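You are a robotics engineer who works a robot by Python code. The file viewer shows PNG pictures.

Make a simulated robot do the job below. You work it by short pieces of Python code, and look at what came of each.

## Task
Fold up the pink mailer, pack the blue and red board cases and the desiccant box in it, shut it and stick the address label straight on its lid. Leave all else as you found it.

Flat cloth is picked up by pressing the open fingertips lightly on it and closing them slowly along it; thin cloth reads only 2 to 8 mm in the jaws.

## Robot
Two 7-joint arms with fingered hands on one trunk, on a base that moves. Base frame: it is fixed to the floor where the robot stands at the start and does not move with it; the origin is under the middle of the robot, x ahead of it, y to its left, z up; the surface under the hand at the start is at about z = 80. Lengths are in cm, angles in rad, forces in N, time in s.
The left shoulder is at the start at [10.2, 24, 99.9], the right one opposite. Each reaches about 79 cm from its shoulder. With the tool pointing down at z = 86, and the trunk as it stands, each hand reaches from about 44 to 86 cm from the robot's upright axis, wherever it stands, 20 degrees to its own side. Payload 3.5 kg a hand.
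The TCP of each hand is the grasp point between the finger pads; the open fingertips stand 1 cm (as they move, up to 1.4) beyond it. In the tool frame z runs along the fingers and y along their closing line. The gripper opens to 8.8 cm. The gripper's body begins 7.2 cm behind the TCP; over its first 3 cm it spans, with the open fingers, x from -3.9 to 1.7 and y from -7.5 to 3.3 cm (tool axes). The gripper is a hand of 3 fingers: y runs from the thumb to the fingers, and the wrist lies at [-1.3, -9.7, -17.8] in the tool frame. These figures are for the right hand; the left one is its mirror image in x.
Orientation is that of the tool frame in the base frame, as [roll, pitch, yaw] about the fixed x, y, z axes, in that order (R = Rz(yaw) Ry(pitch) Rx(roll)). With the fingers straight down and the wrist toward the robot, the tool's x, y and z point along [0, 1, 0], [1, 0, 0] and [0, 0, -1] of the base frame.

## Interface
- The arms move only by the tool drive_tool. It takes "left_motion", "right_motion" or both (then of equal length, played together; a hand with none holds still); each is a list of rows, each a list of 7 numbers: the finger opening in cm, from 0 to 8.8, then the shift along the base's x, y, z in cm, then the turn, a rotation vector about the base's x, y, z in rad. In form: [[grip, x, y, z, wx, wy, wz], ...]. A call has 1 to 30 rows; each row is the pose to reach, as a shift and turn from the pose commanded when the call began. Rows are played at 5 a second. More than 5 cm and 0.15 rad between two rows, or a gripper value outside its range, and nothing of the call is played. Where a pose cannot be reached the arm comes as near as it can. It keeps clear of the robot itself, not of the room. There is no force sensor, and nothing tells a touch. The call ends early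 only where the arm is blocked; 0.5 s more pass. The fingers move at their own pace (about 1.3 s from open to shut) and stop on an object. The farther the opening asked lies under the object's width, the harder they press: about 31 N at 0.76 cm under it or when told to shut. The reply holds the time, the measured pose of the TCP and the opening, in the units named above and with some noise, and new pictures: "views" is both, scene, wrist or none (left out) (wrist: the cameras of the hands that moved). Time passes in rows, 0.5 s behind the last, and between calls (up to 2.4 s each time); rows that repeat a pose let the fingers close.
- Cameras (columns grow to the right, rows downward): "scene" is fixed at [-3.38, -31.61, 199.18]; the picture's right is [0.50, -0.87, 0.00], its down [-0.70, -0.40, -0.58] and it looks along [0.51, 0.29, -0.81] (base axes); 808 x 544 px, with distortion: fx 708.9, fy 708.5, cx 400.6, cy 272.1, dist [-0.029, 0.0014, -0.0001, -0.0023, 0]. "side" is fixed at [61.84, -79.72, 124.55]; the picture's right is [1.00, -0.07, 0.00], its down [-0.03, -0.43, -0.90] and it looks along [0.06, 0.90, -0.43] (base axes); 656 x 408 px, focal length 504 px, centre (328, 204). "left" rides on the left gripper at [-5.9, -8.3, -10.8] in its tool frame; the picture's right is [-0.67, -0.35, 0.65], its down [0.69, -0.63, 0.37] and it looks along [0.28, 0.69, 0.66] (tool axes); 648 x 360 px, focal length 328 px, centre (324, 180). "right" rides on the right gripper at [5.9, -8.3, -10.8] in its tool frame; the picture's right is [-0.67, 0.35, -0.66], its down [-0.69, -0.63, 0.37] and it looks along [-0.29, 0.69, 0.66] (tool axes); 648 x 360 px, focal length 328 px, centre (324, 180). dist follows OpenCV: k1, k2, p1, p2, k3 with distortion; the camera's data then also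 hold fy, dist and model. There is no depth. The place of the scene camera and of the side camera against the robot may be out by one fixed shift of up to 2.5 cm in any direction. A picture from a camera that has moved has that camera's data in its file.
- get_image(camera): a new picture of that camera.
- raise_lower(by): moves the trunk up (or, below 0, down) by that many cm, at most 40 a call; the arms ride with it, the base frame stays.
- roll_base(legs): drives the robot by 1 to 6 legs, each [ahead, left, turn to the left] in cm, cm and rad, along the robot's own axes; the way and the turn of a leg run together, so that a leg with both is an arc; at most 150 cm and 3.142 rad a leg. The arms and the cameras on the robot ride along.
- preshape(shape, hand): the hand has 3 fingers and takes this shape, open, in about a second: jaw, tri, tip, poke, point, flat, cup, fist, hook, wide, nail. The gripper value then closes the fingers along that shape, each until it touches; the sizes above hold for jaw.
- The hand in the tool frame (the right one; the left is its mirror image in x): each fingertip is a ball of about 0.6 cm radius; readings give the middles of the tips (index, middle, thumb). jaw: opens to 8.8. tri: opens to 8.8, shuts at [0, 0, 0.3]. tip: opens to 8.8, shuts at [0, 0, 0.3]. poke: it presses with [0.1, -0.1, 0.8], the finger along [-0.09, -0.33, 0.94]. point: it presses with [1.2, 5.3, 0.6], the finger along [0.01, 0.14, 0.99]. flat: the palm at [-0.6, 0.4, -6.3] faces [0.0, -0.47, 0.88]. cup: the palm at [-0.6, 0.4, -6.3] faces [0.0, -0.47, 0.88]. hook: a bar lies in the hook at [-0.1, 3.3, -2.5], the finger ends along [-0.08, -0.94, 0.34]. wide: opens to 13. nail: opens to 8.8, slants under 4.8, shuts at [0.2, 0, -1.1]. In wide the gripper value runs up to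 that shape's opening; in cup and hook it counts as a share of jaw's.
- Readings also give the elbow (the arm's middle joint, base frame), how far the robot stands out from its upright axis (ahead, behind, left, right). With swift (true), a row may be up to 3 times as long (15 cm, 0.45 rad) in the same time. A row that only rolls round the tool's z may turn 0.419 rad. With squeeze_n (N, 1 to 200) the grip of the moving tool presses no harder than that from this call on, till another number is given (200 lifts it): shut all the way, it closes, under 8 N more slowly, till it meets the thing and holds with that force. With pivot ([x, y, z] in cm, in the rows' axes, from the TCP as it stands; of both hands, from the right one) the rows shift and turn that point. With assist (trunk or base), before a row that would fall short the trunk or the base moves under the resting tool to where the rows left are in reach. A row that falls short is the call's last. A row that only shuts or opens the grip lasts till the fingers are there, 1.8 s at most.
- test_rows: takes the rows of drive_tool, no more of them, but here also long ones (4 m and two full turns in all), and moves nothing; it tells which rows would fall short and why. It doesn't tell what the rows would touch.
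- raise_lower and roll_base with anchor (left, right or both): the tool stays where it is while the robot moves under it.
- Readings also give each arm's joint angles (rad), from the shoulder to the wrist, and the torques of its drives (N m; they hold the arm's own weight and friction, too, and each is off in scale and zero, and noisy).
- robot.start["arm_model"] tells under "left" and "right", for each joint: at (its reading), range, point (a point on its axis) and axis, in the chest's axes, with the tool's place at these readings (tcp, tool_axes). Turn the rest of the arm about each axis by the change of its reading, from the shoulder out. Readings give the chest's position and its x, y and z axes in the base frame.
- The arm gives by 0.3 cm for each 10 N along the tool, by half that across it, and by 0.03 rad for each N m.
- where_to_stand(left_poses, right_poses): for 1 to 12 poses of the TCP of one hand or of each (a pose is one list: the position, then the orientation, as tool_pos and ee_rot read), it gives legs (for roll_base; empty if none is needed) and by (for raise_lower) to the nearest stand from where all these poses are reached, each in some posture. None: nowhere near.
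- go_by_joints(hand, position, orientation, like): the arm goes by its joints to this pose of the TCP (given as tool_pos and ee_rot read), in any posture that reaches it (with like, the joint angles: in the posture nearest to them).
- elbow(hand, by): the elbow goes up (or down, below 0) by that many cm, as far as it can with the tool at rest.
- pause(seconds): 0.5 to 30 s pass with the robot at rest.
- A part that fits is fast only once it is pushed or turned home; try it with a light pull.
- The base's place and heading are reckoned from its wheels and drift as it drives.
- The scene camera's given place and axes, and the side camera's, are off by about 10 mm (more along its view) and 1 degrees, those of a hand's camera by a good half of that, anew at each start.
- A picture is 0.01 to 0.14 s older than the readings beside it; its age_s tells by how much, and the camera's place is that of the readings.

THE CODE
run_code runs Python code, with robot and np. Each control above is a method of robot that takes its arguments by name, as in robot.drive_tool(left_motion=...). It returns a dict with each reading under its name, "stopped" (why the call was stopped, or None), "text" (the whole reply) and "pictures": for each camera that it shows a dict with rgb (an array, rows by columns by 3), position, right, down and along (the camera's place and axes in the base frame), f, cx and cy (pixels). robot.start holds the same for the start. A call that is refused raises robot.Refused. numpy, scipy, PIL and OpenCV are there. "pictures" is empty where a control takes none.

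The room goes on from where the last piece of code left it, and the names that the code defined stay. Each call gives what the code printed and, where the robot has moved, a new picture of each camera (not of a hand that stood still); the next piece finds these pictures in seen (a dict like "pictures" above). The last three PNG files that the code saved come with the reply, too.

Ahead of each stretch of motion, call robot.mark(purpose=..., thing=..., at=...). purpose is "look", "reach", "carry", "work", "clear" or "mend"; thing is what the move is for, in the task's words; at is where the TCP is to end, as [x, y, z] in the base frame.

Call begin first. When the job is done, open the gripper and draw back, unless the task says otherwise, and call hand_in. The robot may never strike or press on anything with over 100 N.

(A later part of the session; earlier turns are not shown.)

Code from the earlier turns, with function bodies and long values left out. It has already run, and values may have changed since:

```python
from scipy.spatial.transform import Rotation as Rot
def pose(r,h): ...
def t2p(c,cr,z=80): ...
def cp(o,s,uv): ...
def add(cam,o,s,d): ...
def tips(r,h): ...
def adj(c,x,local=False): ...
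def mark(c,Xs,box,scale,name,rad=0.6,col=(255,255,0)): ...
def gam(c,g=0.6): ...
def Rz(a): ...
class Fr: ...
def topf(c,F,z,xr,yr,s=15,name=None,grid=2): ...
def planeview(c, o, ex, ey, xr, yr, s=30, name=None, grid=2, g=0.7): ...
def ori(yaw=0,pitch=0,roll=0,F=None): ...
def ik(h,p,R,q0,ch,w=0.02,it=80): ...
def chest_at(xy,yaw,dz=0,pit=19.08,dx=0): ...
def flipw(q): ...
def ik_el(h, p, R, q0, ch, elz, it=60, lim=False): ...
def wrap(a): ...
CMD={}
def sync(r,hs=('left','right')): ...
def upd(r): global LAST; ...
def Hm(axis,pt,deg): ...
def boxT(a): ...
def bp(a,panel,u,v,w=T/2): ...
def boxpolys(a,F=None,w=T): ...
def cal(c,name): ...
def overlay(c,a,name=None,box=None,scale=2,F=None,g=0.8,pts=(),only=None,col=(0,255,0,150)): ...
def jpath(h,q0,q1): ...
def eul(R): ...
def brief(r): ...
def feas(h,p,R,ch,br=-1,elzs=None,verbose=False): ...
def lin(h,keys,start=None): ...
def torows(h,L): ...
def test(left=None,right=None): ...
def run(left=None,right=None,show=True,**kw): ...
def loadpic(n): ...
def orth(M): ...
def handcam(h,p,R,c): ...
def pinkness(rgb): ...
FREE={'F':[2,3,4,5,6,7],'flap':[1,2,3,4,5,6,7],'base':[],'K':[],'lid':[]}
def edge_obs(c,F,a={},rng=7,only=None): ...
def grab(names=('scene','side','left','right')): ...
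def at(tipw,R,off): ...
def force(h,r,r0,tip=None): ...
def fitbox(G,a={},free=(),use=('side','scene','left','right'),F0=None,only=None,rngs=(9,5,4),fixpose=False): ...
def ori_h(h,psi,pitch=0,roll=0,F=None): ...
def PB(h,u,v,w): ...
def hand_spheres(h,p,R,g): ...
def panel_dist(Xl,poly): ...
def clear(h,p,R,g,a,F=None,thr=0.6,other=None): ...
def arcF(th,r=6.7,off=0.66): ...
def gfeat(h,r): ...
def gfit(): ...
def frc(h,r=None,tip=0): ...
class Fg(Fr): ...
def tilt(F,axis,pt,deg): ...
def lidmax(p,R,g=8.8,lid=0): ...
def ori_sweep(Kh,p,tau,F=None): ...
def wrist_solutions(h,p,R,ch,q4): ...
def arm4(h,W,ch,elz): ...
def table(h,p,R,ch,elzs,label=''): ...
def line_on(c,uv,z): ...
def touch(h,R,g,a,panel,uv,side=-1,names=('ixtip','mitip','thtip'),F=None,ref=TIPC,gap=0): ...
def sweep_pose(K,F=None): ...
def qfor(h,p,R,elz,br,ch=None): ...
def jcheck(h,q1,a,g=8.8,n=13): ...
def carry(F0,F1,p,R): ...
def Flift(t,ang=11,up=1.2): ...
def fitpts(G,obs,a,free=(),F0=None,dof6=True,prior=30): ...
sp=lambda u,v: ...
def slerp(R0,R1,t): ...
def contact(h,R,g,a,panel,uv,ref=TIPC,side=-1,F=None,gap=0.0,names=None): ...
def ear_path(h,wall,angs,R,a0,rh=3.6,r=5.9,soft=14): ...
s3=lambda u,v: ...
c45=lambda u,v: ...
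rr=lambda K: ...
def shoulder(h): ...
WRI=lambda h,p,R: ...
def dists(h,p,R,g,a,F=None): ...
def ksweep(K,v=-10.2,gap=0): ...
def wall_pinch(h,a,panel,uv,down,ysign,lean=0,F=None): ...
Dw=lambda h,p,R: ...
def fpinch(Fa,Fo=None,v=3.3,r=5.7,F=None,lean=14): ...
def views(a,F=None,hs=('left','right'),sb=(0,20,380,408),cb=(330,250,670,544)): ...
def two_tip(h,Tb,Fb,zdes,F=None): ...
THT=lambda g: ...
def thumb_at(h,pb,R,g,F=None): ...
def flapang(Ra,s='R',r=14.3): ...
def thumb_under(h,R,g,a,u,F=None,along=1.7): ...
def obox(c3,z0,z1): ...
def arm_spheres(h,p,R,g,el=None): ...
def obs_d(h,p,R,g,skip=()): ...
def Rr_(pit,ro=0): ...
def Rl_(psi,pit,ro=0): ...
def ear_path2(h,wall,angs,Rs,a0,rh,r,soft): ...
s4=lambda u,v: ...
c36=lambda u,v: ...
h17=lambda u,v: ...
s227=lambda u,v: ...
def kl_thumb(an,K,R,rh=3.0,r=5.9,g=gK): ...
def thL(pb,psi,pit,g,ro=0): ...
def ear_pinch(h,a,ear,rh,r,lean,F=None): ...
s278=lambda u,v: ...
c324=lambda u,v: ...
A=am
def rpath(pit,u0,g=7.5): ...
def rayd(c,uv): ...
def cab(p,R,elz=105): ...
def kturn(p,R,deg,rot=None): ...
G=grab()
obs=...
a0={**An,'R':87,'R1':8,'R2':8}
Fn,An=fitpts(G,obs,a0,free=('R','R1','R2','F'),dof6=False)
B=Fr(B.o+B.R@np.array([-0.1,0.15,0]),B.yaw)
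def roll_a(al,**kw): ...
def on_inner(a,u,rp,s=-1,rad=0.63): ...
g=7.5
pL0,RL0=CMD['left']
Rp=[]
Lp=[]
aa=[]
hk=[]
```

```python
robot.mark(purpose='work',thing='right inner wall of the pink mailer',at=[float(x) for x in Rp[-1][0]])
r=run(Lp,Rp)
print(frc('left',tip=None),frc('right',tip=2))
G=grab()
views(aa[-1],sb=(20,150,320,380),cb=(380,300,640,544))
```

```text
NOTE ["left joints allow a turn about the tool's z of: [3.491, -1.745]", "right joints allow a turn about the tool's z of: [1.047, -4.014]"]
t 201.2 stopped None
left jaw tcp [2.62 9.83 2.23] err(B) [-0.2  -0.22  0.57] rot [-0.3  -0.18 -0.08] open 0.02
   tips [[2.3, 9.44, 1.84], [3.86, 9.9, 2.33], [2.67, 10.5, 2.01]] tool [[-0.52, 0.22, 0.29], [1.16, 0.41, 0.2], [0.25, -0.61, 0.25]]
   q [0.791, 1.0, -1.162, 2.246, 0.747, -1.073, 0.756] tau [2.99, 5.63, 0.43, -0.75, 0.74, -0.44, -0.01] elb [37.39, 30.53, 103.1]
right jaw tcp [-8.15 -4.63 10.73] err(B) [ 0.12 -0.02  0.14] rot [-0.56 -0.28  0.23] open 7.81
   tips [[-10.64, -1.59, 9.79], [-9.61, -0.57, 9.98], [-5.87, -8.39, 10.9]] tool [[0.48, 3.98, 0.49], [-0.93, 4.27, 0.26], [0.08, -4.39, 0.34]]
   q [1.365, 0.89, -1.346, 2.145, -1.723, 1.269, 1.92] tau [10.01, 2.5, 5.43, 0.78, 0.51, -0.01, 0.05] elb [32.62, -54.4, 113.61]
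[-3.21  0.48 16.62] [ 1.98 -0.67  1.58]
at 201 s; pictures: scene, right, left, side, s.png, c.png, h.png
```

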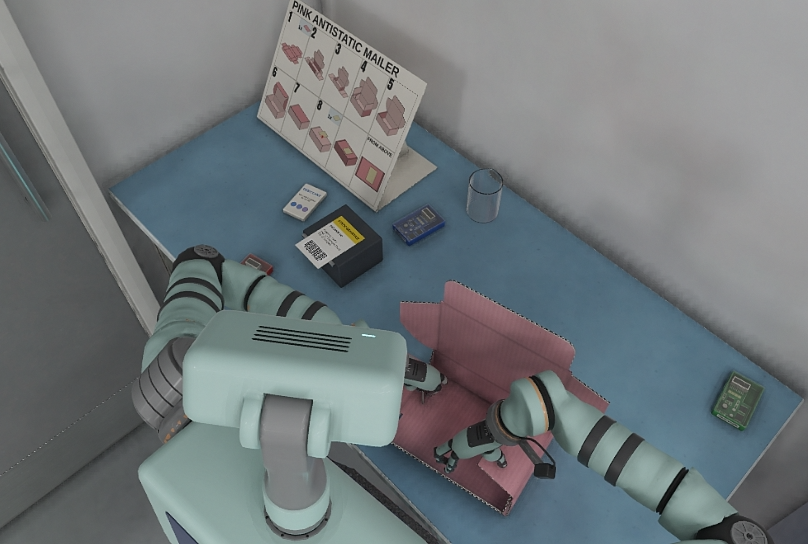

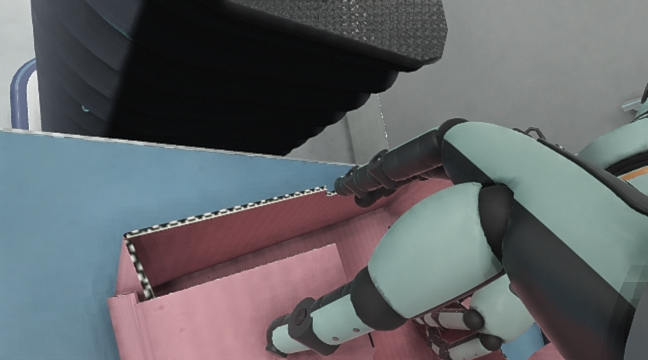

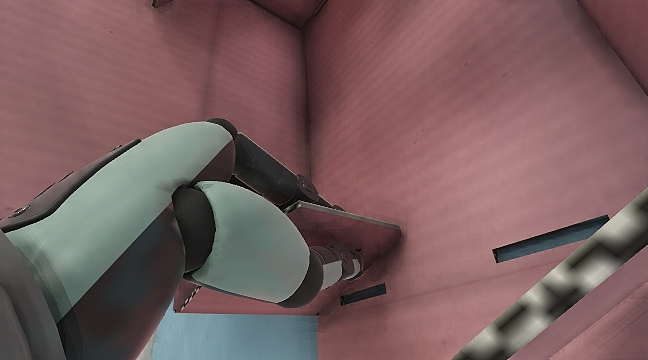

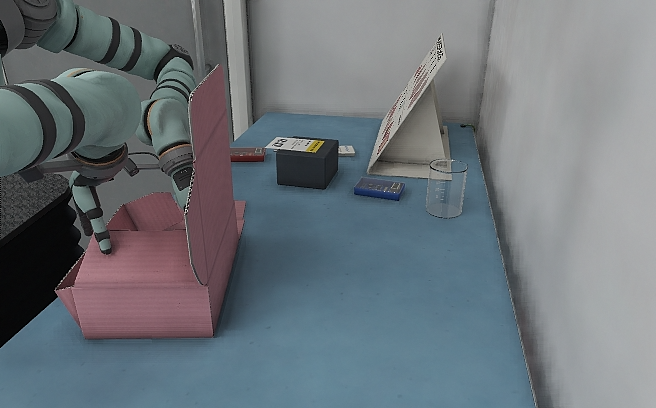

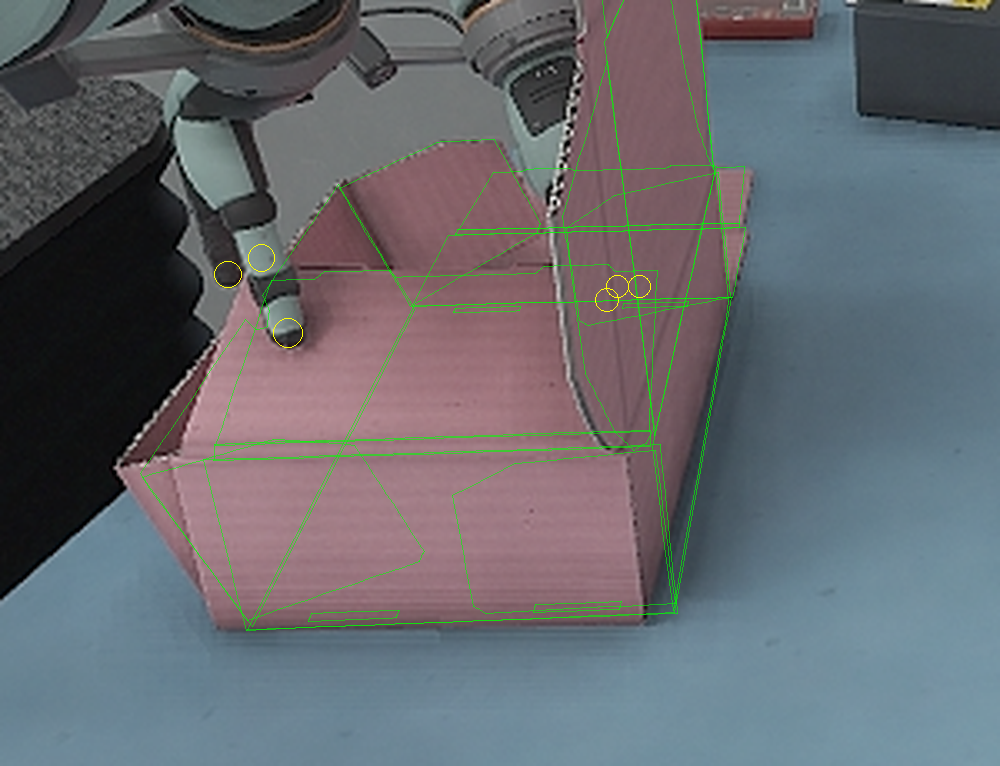

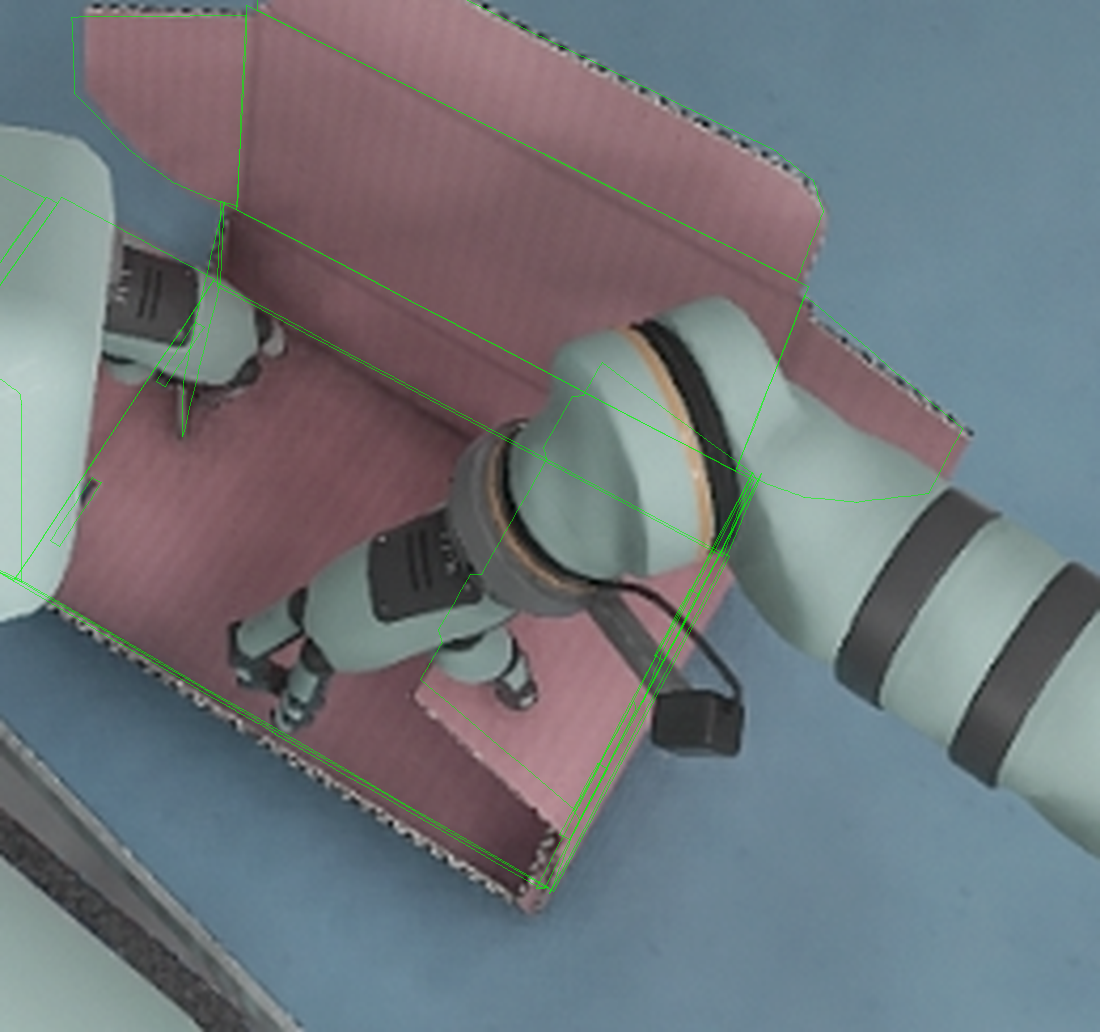

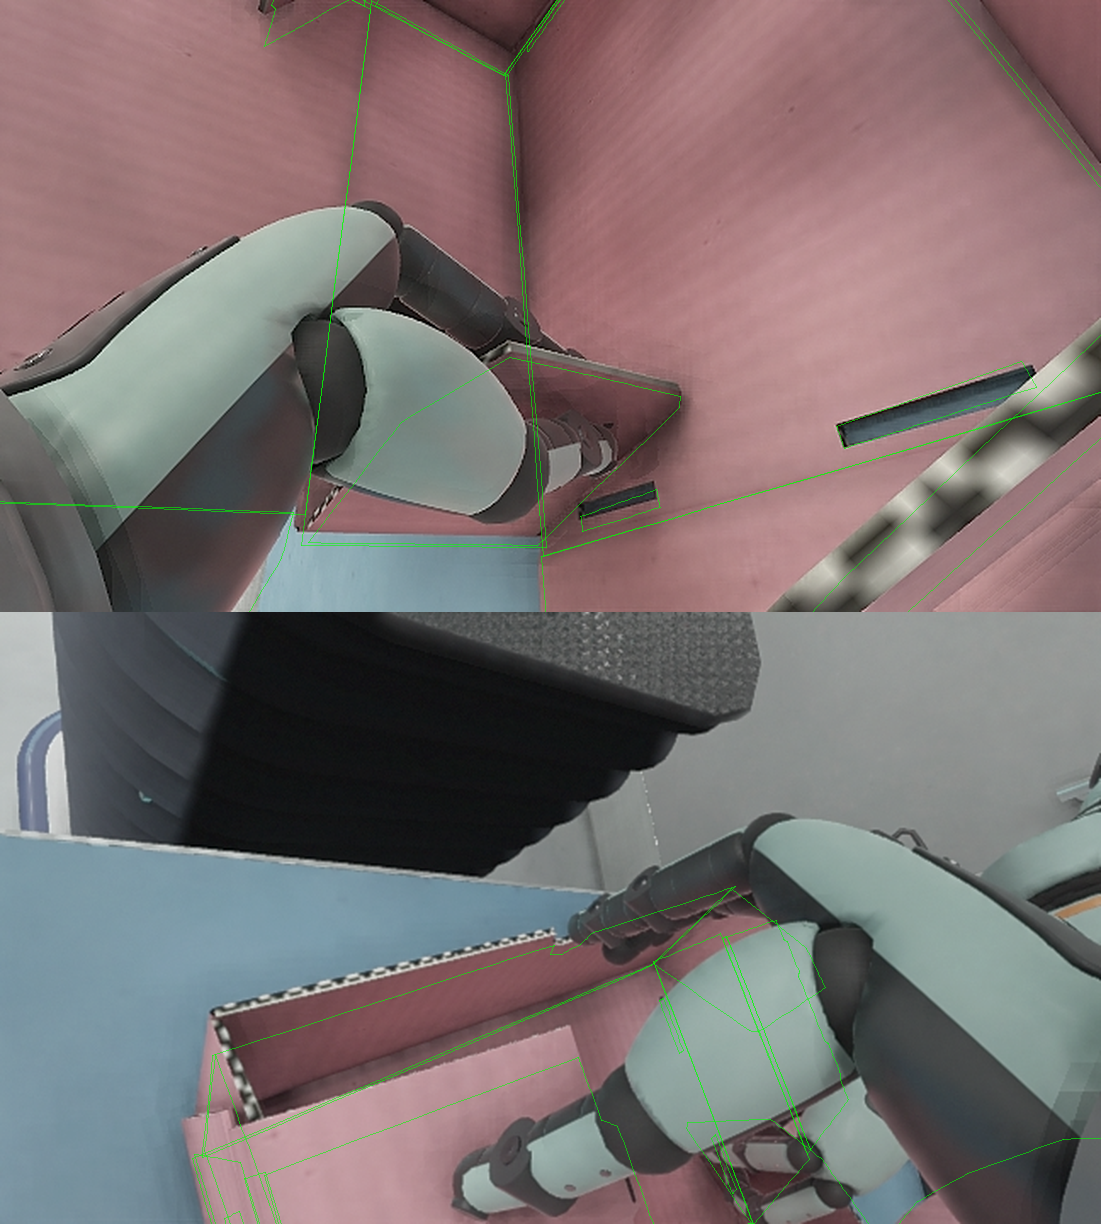

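```python
obs=[('right','R2',(-7.45,-28.2),(335,243)),('right','F',(-15.7,-12.05),(125,236)),('right','R',(-8.15,-20.15),(109,298)),
('side','R',(-8.15,-20.15),(71.3,287.1)),('side','R',(-8.15,-12.3),(85.4,337.8)),('side','R',(8.15,-12.3),(213.5,336.3)),('side','F',(-15.7,-12.05),(55.4,289.8)),('side','F',(-15.7,12.05),(121.4,205.8)),
('scene','R2',(-7.45,-28.2),(478.6,464.8)),('left','base',(8.05,12.3),(318,317)),('left','base',(-2.7,11.72),(495,255))]
Fn,An=fitpts(G,obs,aa[-1],free=('R','R1','R2','F'),dof6=False)
An['FR']=100
Fn2,An2=fitbox(G,An,free=('K','lid','WR'),F0=Fn,fixpose=True)
views(An2,Fn,sb=(20,150,320,380),cb=(380,300,640,544))
print(Fn.l(tips(LAST,'right')),clear('right',*pose(LAST,'right'),7.6,An2,F=Fn,thr=2))
```

```text
pose [-0.56 -0.17  0.   -0.    0.   -2.5 ] {'R': 87.4, 'R1': 47.1, 'R2': 18.2, 'F': 70.9} res [1.  0.8 7.8 2.4 0.6 0.8 1.1 1.9 0.4 0.5 1. ]
n 97 rms 1.06 shift [0. 0. 0.] {'K': 91.8, 'lid': -2.1, 'WR': -3.0}
[[-10.01  -1.86   9.79]
 [ -9.03  -0.8    9.98]
 [ -4.95  -8.45  10.9 ]] ['R2:thtip -0.10']
at 201 s; pictures: s.png, c.png, h.png
```

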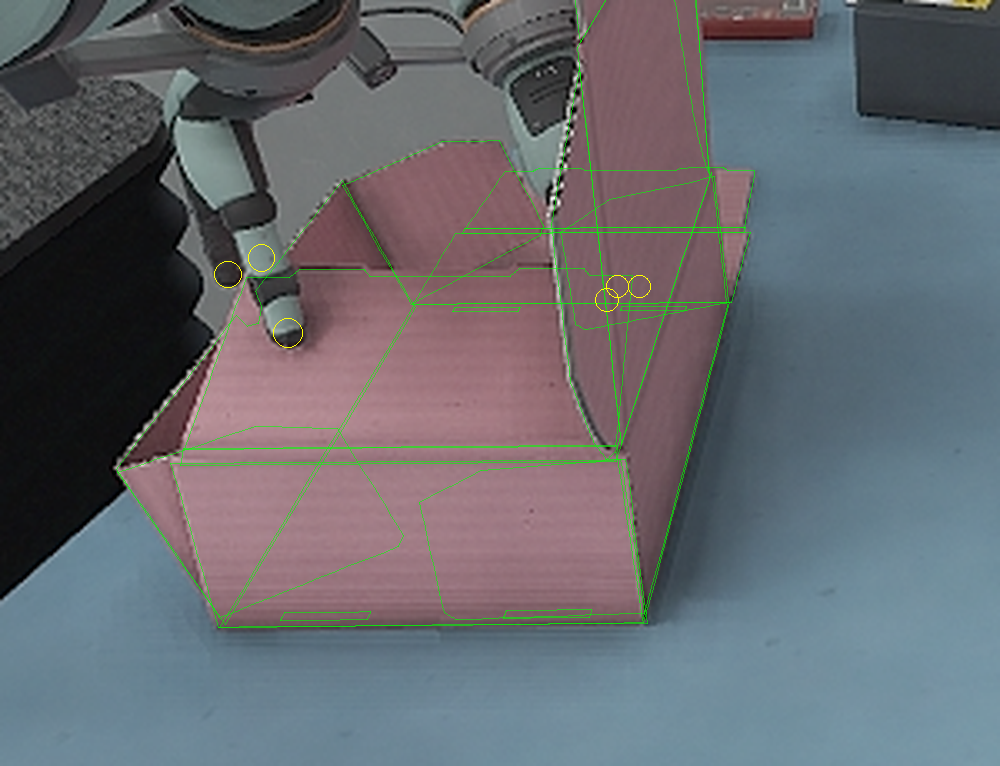

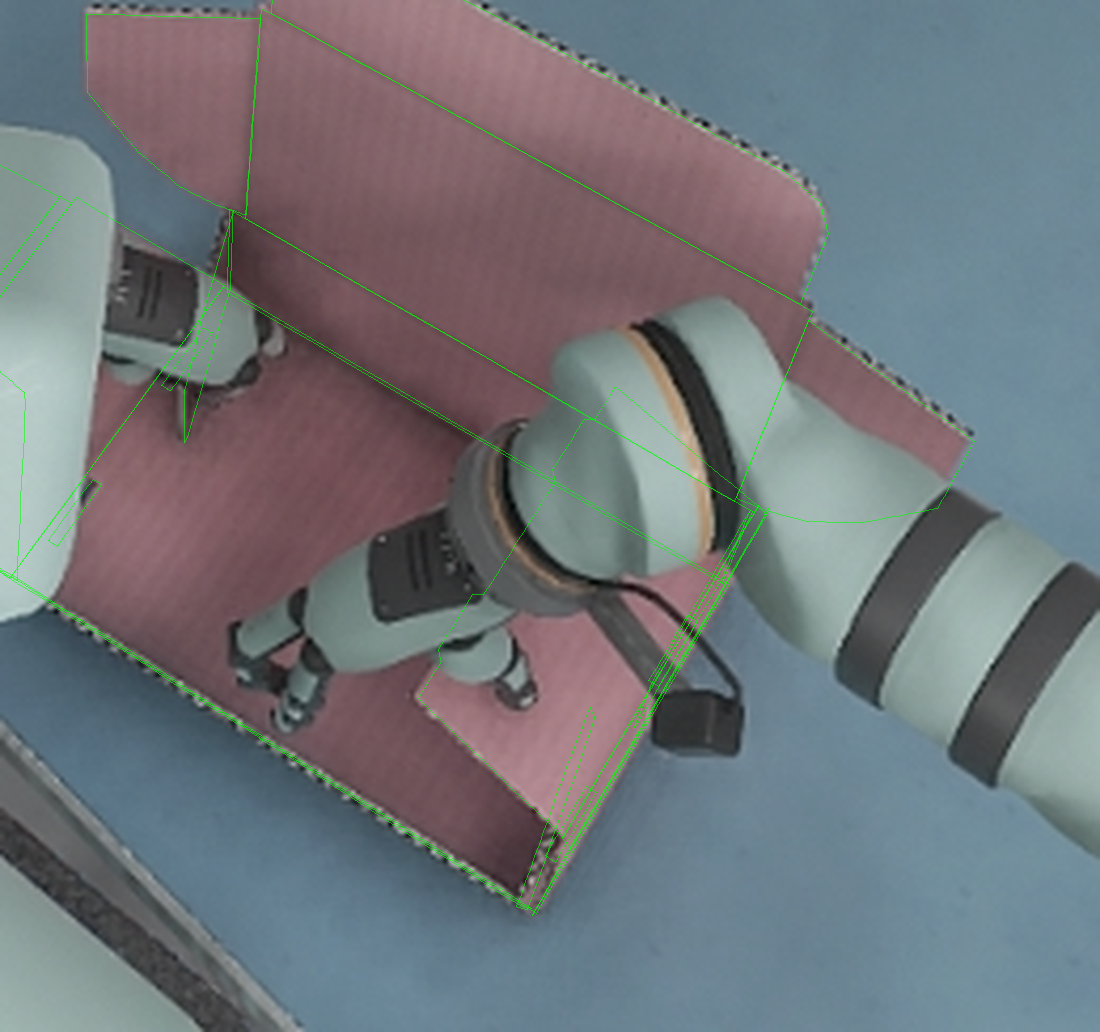

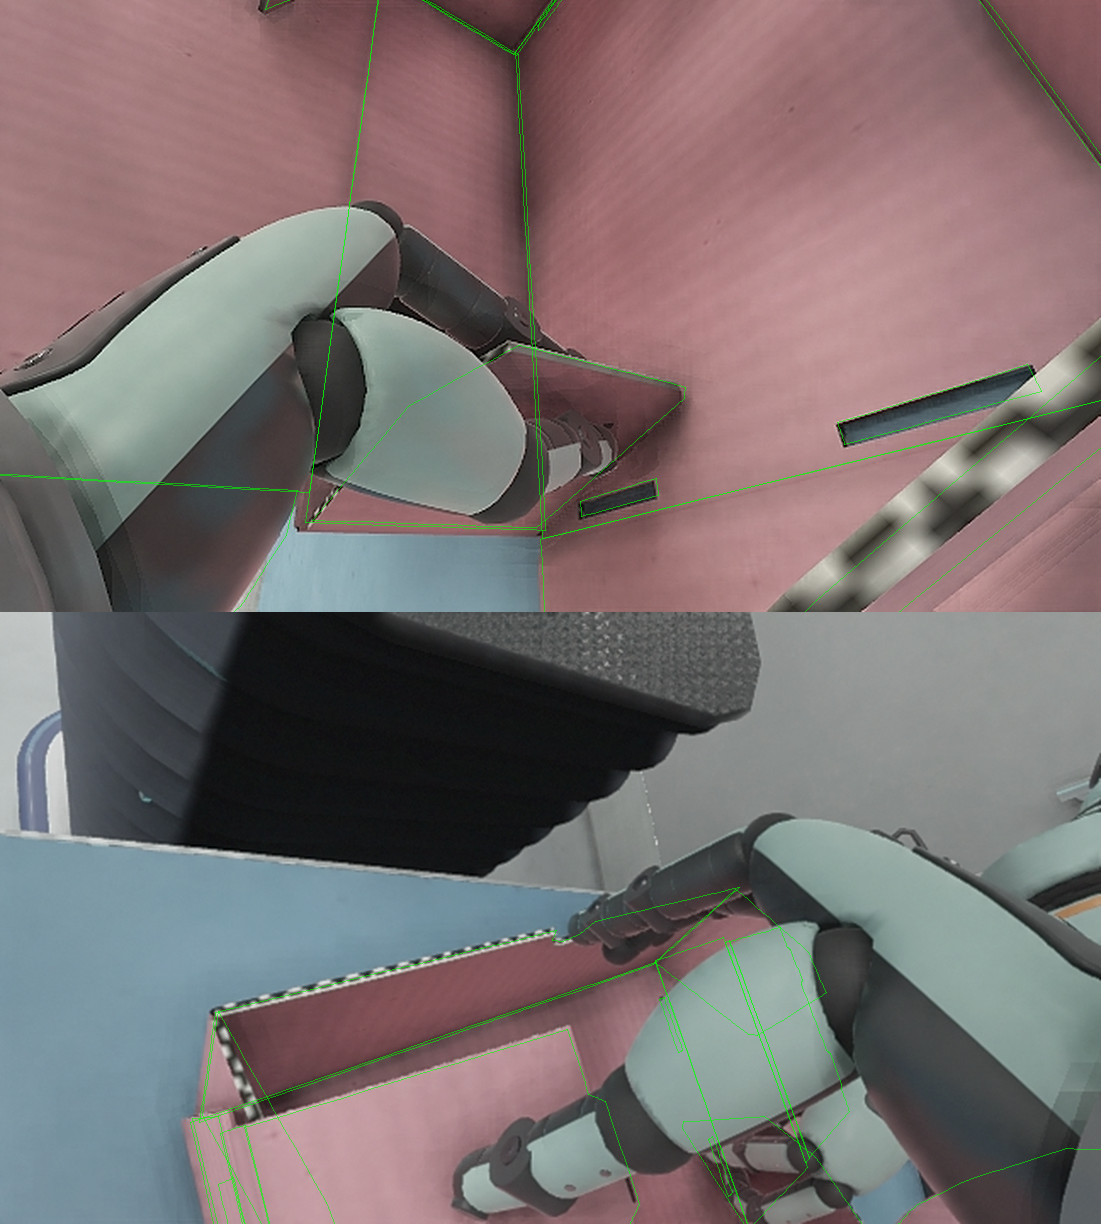

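```python
B=Fn; A.update(An2); A.update({'FR':93,'KL':111,'WR':0})
def inner_pt(al,u,rp,Ra=89.5,f1=0.52):
    a={**A,'R':Ra,'R1':al*f1,'R2':al*(1-f1)}; return a,on_inner(a,u,rp)
print(B.l(tips(LAST,'right')[2]),inner_pt(65,-4.95,4.5,87.5)[1])
g=7.5; D=8.7
def pivot_pose(Tb,psi,pit,ro=0):
    R=ori_h('right',psi,pit,ro); return thumb_at('right',Tb,R,g),R,g
def psi_for(Tb,uf,wf):
    du=uf-Tb[0]; dw=wf-Tb[2]; dv=np.sqrt(max(D*D-du*du-dw*dw,0)); return np.degrees(np.arctan2(dv,du)),np.degrees(np.arcsin(dw/D))
Rp=[];aa=[]
for al,Ra,rp,uf,wf,Fa in [(66,88,4.5,-10.7,9.7,71),(67,88.5,4.5,-11.6,9.4,71),(68,89,4.5,-12.3,8.9,71),(70,89,4.5,-12.7,8.1,71),(71,89.5,4.5,-12.6,7.2,71),(72,89.5,4.5,-12.2,6.4,71),(73,89.5,4.5,-11.6,6.1,73),(74,89.5,4.5,-11.0,6.1,77),(77,89.5,4.5,-10.4,6.1,82),(81,89.5,4.5,-9.9,6.1,86),(87,89.5,4.5,-9.5,6.1,89),(96,89.5,4.5,-9.45,6.0,89.5),(105,89.5,4.5,-9.45,5.9,89.5)]:
    a,Tb=inner_pt(al,-4.95,rp,Ra); a['F']=Fa; psi,pit=psi_for(Tb,uf,wf); ps=pivot_pose(Tb,psi,pit); Rp.append(ps); aa.append(a)
    N,X,rad=hand_spheres('right',*ps)
    print(al,Fa,round(psi),round(pit),Tb.round(1),B.l(X[N.index('mitip')]).round(1),Dw('right',*ps[:2]),clear('right',*ps,a,thr=1.2,other=(*CMD['left'],0)))
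pr=CMD['right'][1]
for p,R,_ in Rp: print(round(np.linalg.norm(Rot.from_matrix(R@pr.T).as_rotvec()),2),end=' '); pr=R
# the turn that follows
nx=[]
for psi,pit in [(122,-8),(122,6),(140,14),(170,14),(200,14),(230,10),(255,4),(270,0)]:
    a,Tb=inner_pt(105,-4.95,4.5); a['F']=85; ps=pivot_pose(Tb,psi,pit); nx.append(ps); print(psi,Dw('right',*ps[:2]),clear('right',*ps,a,thr=1.5,other=(*CMD['left'],0)))
a,Tb=inner_pt(140,-4.95,4.7); ps=pivot_pose(Tb,270,0); nx.append(ps); print(Tb,B.l(ps[0]),clear('right',*ps,a,thr=1.5,other=(*CMD['left'],0)))
test(None,Rp+nx)
```

```text
[-4.95 -8.45 10.9 ] [-4.95 -8.67 11.16]
66 71 132 -9 [-5.  -8.5 11.1] [-10.   -1.6   9.6] 34.0 ['R2:thtip -0.02']
67 71 141 -10 [-5.  -8.4 11. ] [-11.   -2.4   9.3] 34.1 ['R2:thtip -0.02']
68 71 150 -13 [-4.9 -8.2 10.9] [-11.8  -3.3   8.8] 33.8 ['R2:thtip -0.02']
70 71 159 -17 [-5.  -8.1 10.7] [-12.3  -4.4   8. ] 32.8 ['R2:thtip -0.02']
71 71 163 -23 [-5.  -8.  10.6] [-12.2  -4.8   7.1] 31.6 ['F:mitip 1.06', 'R2:thtip -0.02']
72 71 161 -28 [-5.  -8.  10.5] [-11.8  -4.7   6.3] 30.6 ['F:mitip 0.87', 'R2:thtip -0.02']
73 73 152 -30 [-5.  -7.9 10.5] [-11.1  -3.7   6. ] 31.0 ['F:mitip 0.51', 'R2:thtip -0.02']
74 77 143 -29 [-5.  -7.9 10.4] [-10.4  -2.7   6. ] 31.8 ['F:mitip 0.28', 'R2:thtip -0.02']
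77 82 135 -28 [-5.  -7.8 10.2] [-9.7 -1.8  6. ] 32.6 ['F:mitip 0.15', 'R2:thtip -0.02']
81 86 129 -25 [-4.9 -7.7  9.8] [-9.1 -1.1  6. ] 33.2 ['F:mitip 0.02', 'R2:thtip -0.02']
87 89 124 -22 [-4.9 -7.5  9.4] [-8.7 -0.4  6. ] 33.7 ['F:mitip -0.10', 'R2:thtip -0.02']
96 89.5 123 -17 [-4.9 -7.4  8.6] [-8.6  0.   5.9] 34.1 ['F:mitip -0.10', 'R2:thtip -0.02']
105 89.5 122 -13 [-5.  -7.3  7.9] [-8.6  0.2  5.8] 34.6 ['F:mitip -0.10', 'R2:thtip -0.02']
0.14 0.16 0.17 0.17 0.12 0.1 0.16 0.16 0.14 0.11 0.1 0.08 0.08 122 34.9 ['F:mitip -0.55', 'R2:thtip -0.02']
122 36.4 ['F:mitip 0.50', 'R2:thtip -0.02']
140 39.8 ['lid:wrist 0.45', 'flap:wrist 0.55', 'R2:thtip -0.02', 'WR:wrist 0.51']
170 42.4 ['lid:wrist -1.18', 'flap:wrist -1.22', 'R2:thtip -0.02', 'WR:wrist 0.54']
200 43.2 ['lid:wrist -0.09', 'flap:wrist -0.12', 'R2:thtip -0.02']
230 40.8 ['R2:thtip -0.02']
255 37.0 ['R2:thtip -0.02']
270 34.8 ['R2:thtip -0.02']
[-4.95 -8.2   5.02] [ -4.95 -12.5    5.17] ['R2:thtip -0.02']
every row is in reach
right fingertips at the last pose, as now bent (base frame): [[38.5, -33.2, 84.8], [37.1, -33.4, 84.9], [38.6, -24.7, 85.0]]
at 201 s; pictures: scene, side
```

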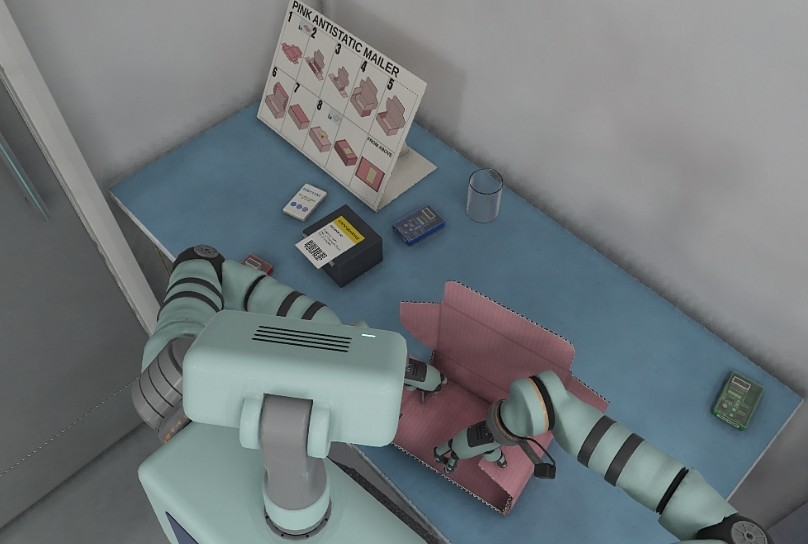

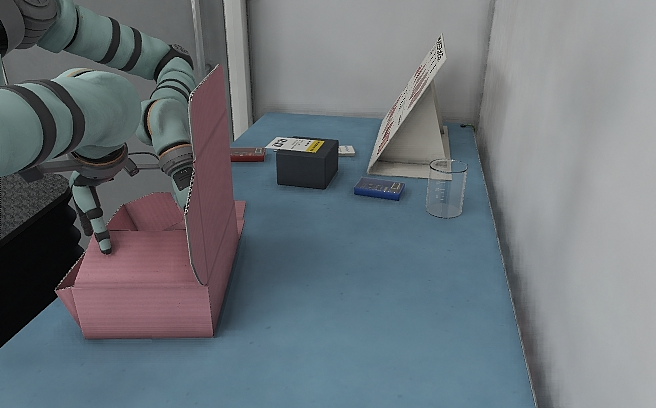

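```python
keys=[(68,88,-10.5,9.7),(68.5,88.3,-11.3,9.5),(69,88.6,-11.9,9.2),(70,89,-12.4,8.7),(71,89,-12.7,8.0),(72,89.5,-12.6,7.1),(73,89.5,-12.2,6.4),(74,89.5,-11.75,6.15),(75,89.5,-11.25,6.1),(76,89.5,-10.75,6.1),(78,89.5,-10.25,6.1),(82,89.5,-9.8,6.1),(88,89.5,-9.45,6.1),(97,89.5,-9.4,6.0),(106,89.5,-9.4,5.9)]
Rp=[]
for al,Ra,uf,wf in keys:
    a,Tb=inner_pt(al,-4.95,4.45,Ra); psi,pit=psi_for(Tb,uf,wf); Rp.append(pivot_pose(Tb,psi,pit))
pr=CMD['right'][1]
for p,R,_ in Rp: print(round(np.linalg.norm(Rot.from_matrix(R@pr.T).as_rotvec()),3),end=' '); pr=R
Rp=lin('right',[(1,*x) for x in Rp]); print(len(Rp))
Lp=[(CMD['left'][0]-[0,0,0.2],CMD['left'][1],0)]
robot.mark(purpose='work',thing='front wall and right inner wall of the pink mailer',at=[float(x) for x in Rp[-1][0]])
r=run(Lp,Rp)
print(frc('left',tip=None),frc('right',tip=None))
G=grab(); a['F']=89; a['FR']=90
views(a,sb=(20,150,320,380),cb=(380,300,640,544))
```

```text
0.103 0.133 0.121 0.135 0.151 0.118 0.093 0.122 0.133 0.115 0.106 0.1 0.094 0.082 0.078 16
NOTE ["left joints allow a turn about the tool's z of: [3.142, -1.745]", "right joints allow a turn about the tool's z of: [0.873, -2.793]"]
t 204.9 stopped None
left jaw tcp [ 2.73 10.12  2.19] err(B) [-0.19 -0.24  0.73] rot [-0.16 -0.32 -0.18] open 0.02
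   tips [[2.44, 9.71, 1.8], [3.97, 10.24, 2.29], [2.77, 10.74, 2.05]] tool [[-0.52, 0.22, 0.29], [1.16, 0.41, 0.2], [0.26, -0.56, 0.17]]
   q [0.789, 0.998, -1.162, 2.243, 0.744, -1.068, 0.752] tau [1.93, 5.04, -1.23, -1.53, 1.01, -0.68, 0.01] elb [37.1, 30.22, 103.41]
right jaw tcp [-7.23 -3.76  7.15] err(B) [-0.07  0.04  0.15] rot [-0.35 -0.35  0.32] open 7.16
   tips [[-9.79, -0.52, 5.83], [-8.56, 0.04, 5.94], [-5.28, -7.0, 7.7]] tool [[0.46, 4.3, 0.36], [-0.88, 4.1, 0.3], [0.06, -3.81, 0.32]]
   q [1.304, 0.782, -1.365, 2.121, -1.974, 1.335, 2.066] tau [10.0, 4.37, 5.74, -0.01, -0.41, -0.44, -0.12] elb [33.88, -52.25, 110.71]
[-3.44  0.82 21.48] [-2.27 -0.07  3.06]
at 205 s; pictures: scene, right, side, s.png, c.png, h.png
```

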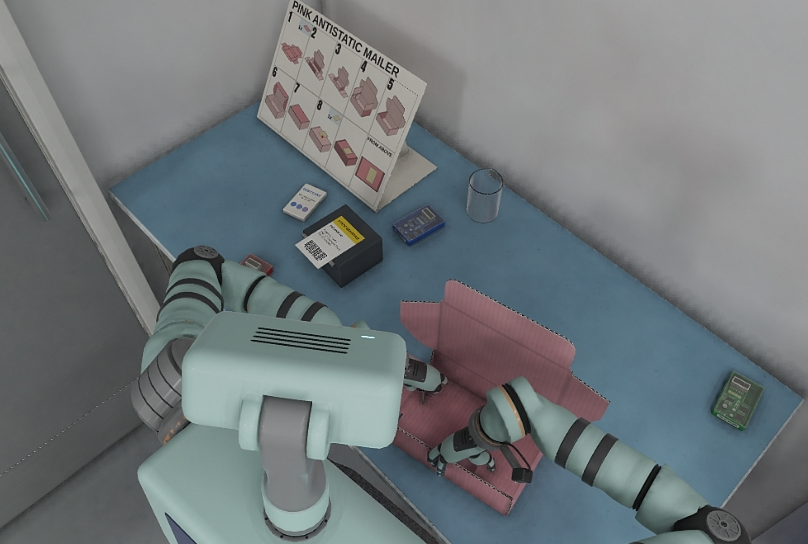

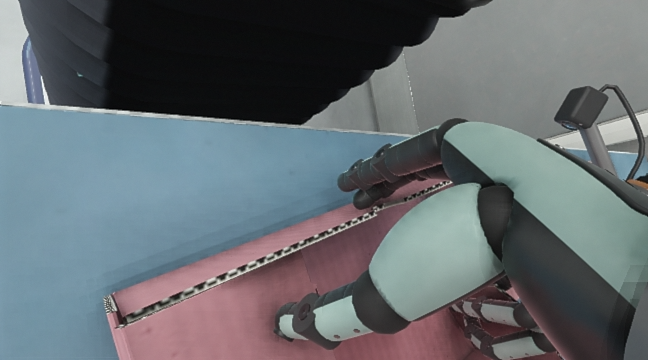

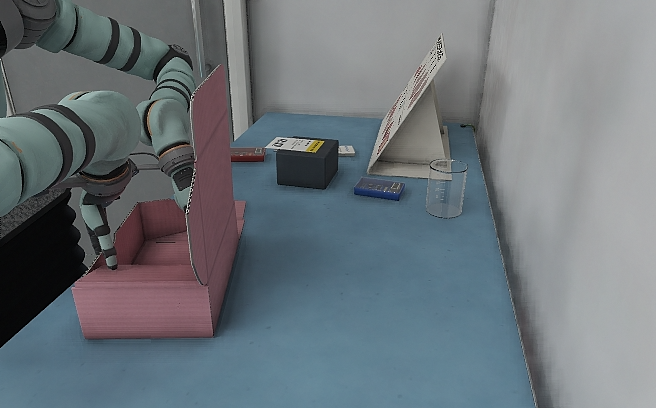

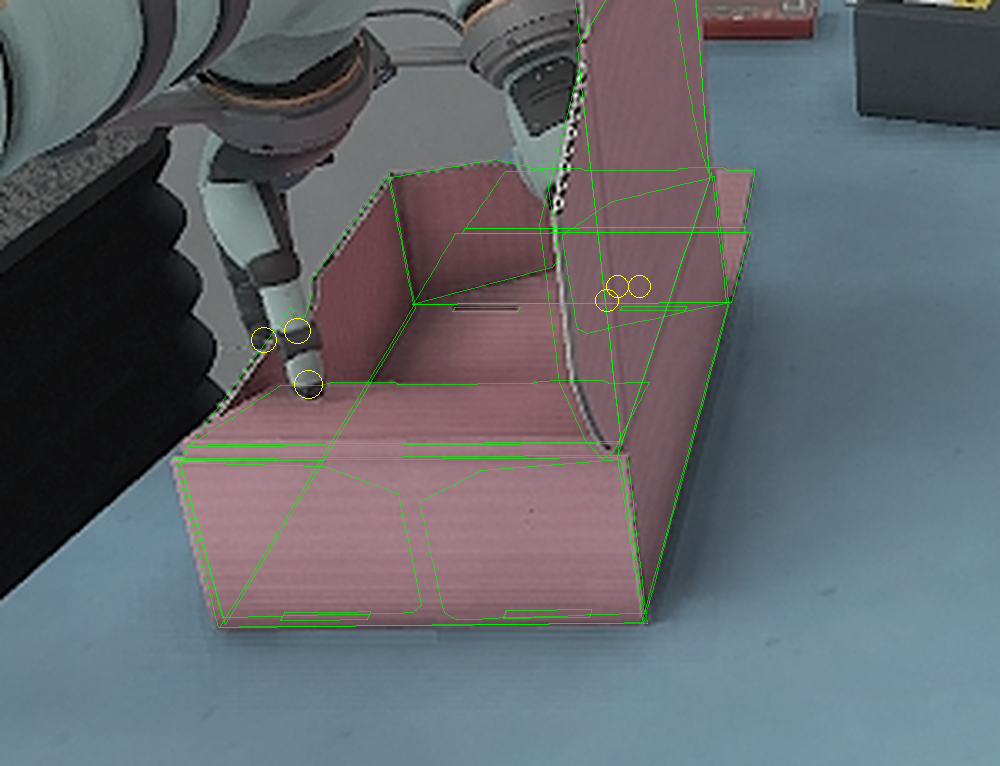

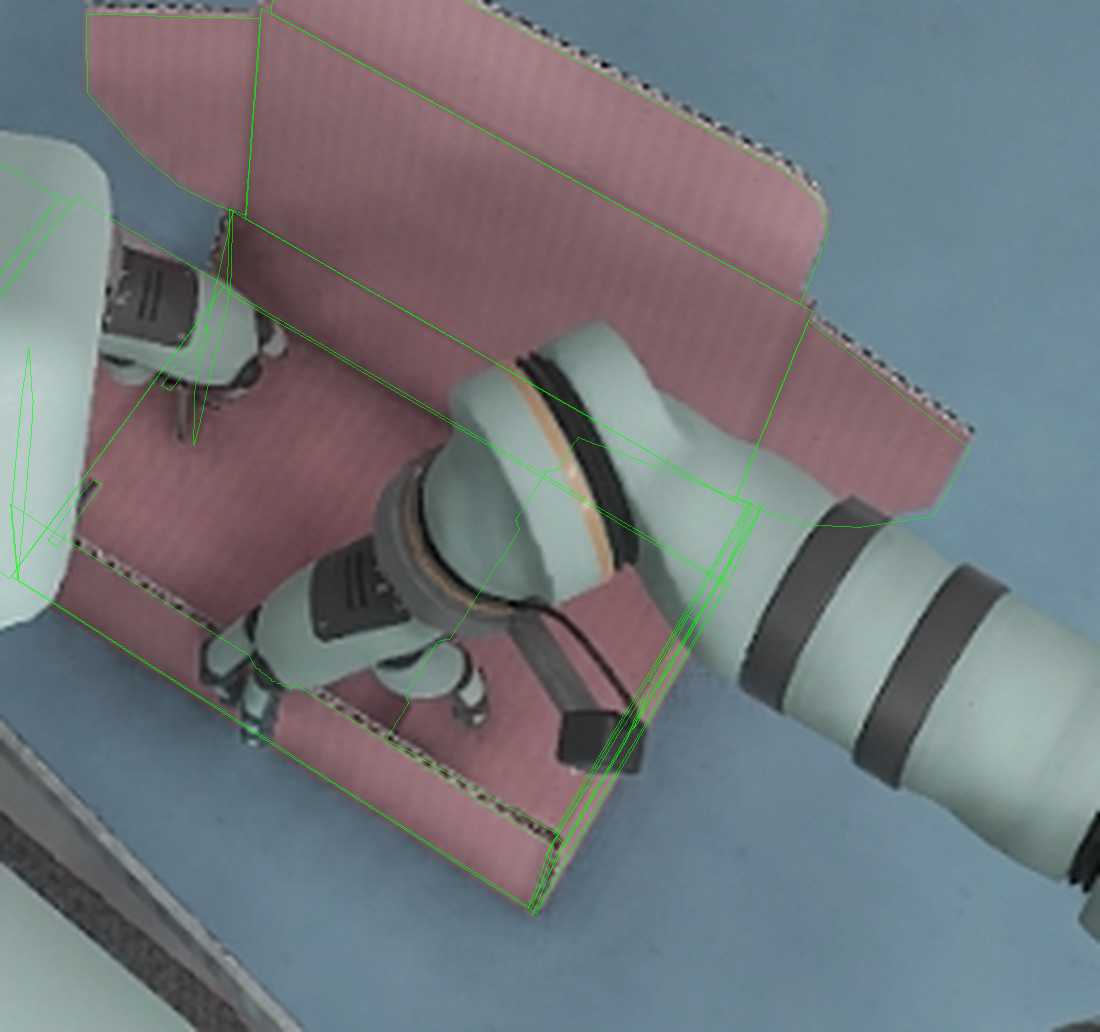

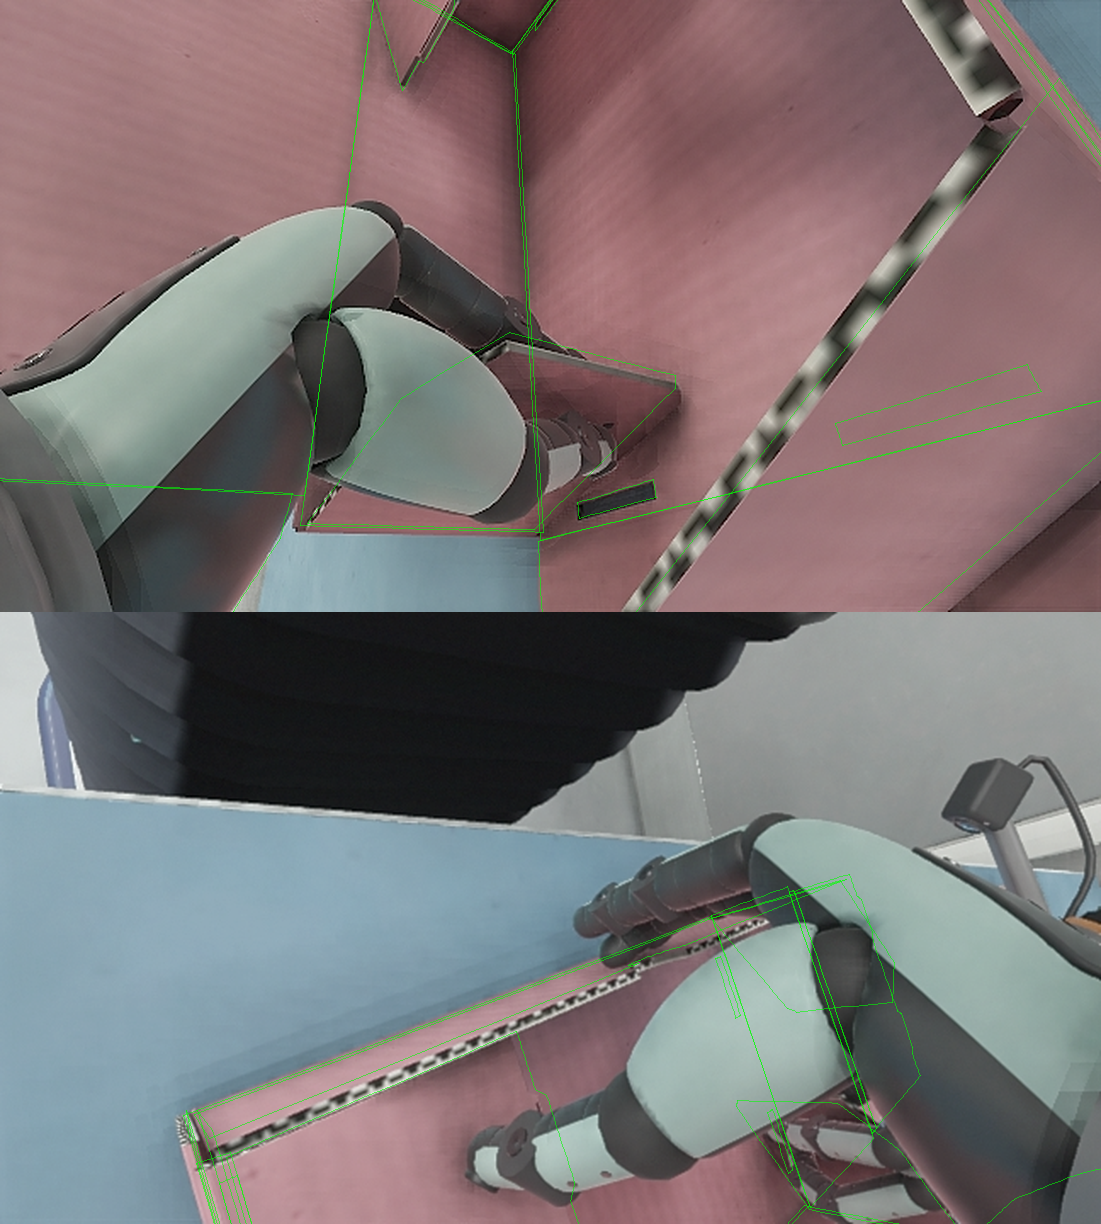

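```python
A.update({'F':89,'FR':90,'KR':90,'KL':109})
TH=np.array([0.05,-4.0,0.3]); u0=-5.1
def pv(Tb,psi,pit,g=7.5,ro=0):
    R=ori_h('right',psi,pit,ro); return B.w(Tb)-R@TH,R,g
print(B.l(tips(LAST,'right')[2]),inner_pt(107,u0,4.8)[1])
Rp=[];aa=[]
psis=[122,123,127]+list(np.linspace(134,270,18))
for i,psi in enumerate(psis):
    al=np.interp(i,[0,2,14,20],[112,121,124,140]); pit=np.interp(psi,[122,127,200,270],[-11,-7,-8,-2])
    a,Tb=inner_pt(al,np.interp(i,[0,20],[u0,-4.6]),np.interp(i,[0,20],[4.8,4.95])); a['F']=89 if i<3 else 82
    Rp.append(pv(Tb,psi,pit)); aa.append(a)
    print(round(psi),round(al),Tb.round(1),B.l(Rp[-1][0]).round(1),Dw('right',*Rp[-1][:2]),clear('right',*Rp[-1],a,thr=1.3,other=(*CMD['left'],0)))
Rp=lin('right',[(1,*x) for x in Rp]); print(len(Rp))
t=test(None,Rp)
if t['text'].startswith('every row'):
    robot.mark(purpose='work',thing='right inner wall of the pink mailer',at=[float(x) for x in Rp[-1][0]])
    r=run(None,Rp)
    print(frc('left',tip=None),frc('right',tip=2))
    G=grab(); views({**a,'F':85},sb=(20,150,320,380),cb=(380,300,640,544))
```

```text
[-5.28 -7.    7.7 ] [-5.1  -7.07  7.61]
122 112 [-5.1 -7.1  7.2] [-7.2 -3.7  6.7] 34.9 ['F:mitip -0.16', 'R2:thtip 0.10']
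123 116 [-5.1 -7.2  6.8] [-7.2 -3.8  6.4] 35.1 ['F:mitip -0.04', 'R2:thtip 0.08']
127 121 [-5.  -7.3  6.4] [-7.4 -4.1  6.2] 35.6 ['F:mitip 0.48', 'R2:thtip 0.05']
134 121 [-5.  -7.3  6.4] [-7.8 -4.4  6.2] 36.0 ['F:mitip 0.64', 'R2:thtip 0.06']
142 122 [-5.  -7.3  6.3] [-8.1 -4.8  6.1] 36.3 ['R2:thtip 0.08']
150 122 [-5.  -7.3  6.3] [-8.4 -5.3  6.1] 36.6 ['R2:thtip 0.09']
158 122 [-4.9 -7.3  6.3] [-8.6 -5.8  6.1] 36.8 ['R2:thtip 0.11']
166 122 [-4.9 -7.3  6.3] [-8.8 -6.3  6. ] 36.9 ['R2:thtip 0.13']
174 122 [-4.9 -7.3  6.2] [-8.9 -6.9  6. ] 37.0 ['R2:thtip 0.15']
182 123 [-4.9 -7.3  6.2] [-8.9 -7.4  6. ] 37.0 ['R2:thtip 0.17']
190 123 [-4.8 -7.3  6.2] [-8.8 -8.   5.9] 37.0 ['R2:thtip 0.19']
198 123 [-4.8 -7.3  6.2] [-8.6 -8.5  5.9] 36.9 ['R2:thtip 0.21']
206 124 [-4.8 -7.3  6.1] [-8.4 -9.   5.9] 36.9 ['R2:thtip 0.23']
214 124 [-4.8 -7.3  6.1] [-8.1 -9.5  5.9] 37.0 ['R2:thtip 0.24']
222 124 [-4.8 -7.3  6.1] [ -7.8 -10.    6. ] 37.0 ['R2:thtip 0.26']
230 127 [-4.7 -7.4  5.9] [ -7.3 -10.5   5.8] 36.9 ['R2:thtip 0.27']
238 129 [-4.7 -7.5  5.7] [ -6.9 -10.9   5.6] 36.8 ['R2:thtip 0.29']
246 132 [-4.7 -7.6  5.4] [ -6.4 -11.3   5.5] 36.6 ['R2:thtip 0.30']
254 135 [-4.6 -7.8  5.2] [ -5.8 -11.6   5.3] 36.3 ['R2:thtip 0.30']
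262 137 [-4.6 -7.9  5. ] [ -5.2 -11.9   5.1] 35.9 ['R2:thtip 0.31']
270 140 [-4.6 -8.   4.8] [ -4.6 -12.    5. ] 35.4 ['R2:thtip 0.31']
29
every row is in reach
right fingertips at the last pose, as now bent (base frame): [[38.8, -33.0, 84.5], [37.4, -32.7, 84.6], [38.9, -24.9, 84.9]]
NOTE ["right joints allow a turn about the tool's z of: [3.491, -1.047]"]
t 211.2 stopped None
left jaw tcp [ 2.73 10.15  2.18] err(B) [-0.2  -0.21  0.72] rot [-0.16 -0.32 -0.18] open 0.02
   tips [[2.44, 9.74, 1.79], [3.96, 10.15, 2.35], [2.77, 10.77, 2.04]] tool [[-0.52, 0.22, 0.29], [1.12, 0.52, 0.12], [0.26, -0.56, 0.17]]
   q [0.789, 0.998, -1.162, 2.243, 0.744, -1.07, 0.752] tau [1.97, 5.68, -0.96, -1.77, 1.01, -0.79, 0.0] elb [37.1, 30.22, 103.41]
right jaw tcp [ -4.75 -11.78   5.09] err(B) [-0.1   0.26  0.11] rot [ 0.04  0.06 -0.08] open 7.67
   tips [[-4.16, -15.72, 4.49], [-5.84, -16.01, 4.66], [-4.69, -7.42, 4.95]] tool [[0.59, 3.96, 0.46], [-1.09, 4.24, 0.28], [0.05, -4.35, 0.3]]
   q [1.894, 0.483, -2.046, 2.068, -2.073, 1.684, -0.311] tau [10.35, 4.24, 3.43, -0.51, 0.0, 0.23, 0.02] elb [39.09, -40.17, 123.52]
[-3.25 -0.31 20.76] [-0.98  1.07  3.09]
at 211 s; pictures: scene, right, side, s.png, c.png, h.png
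```

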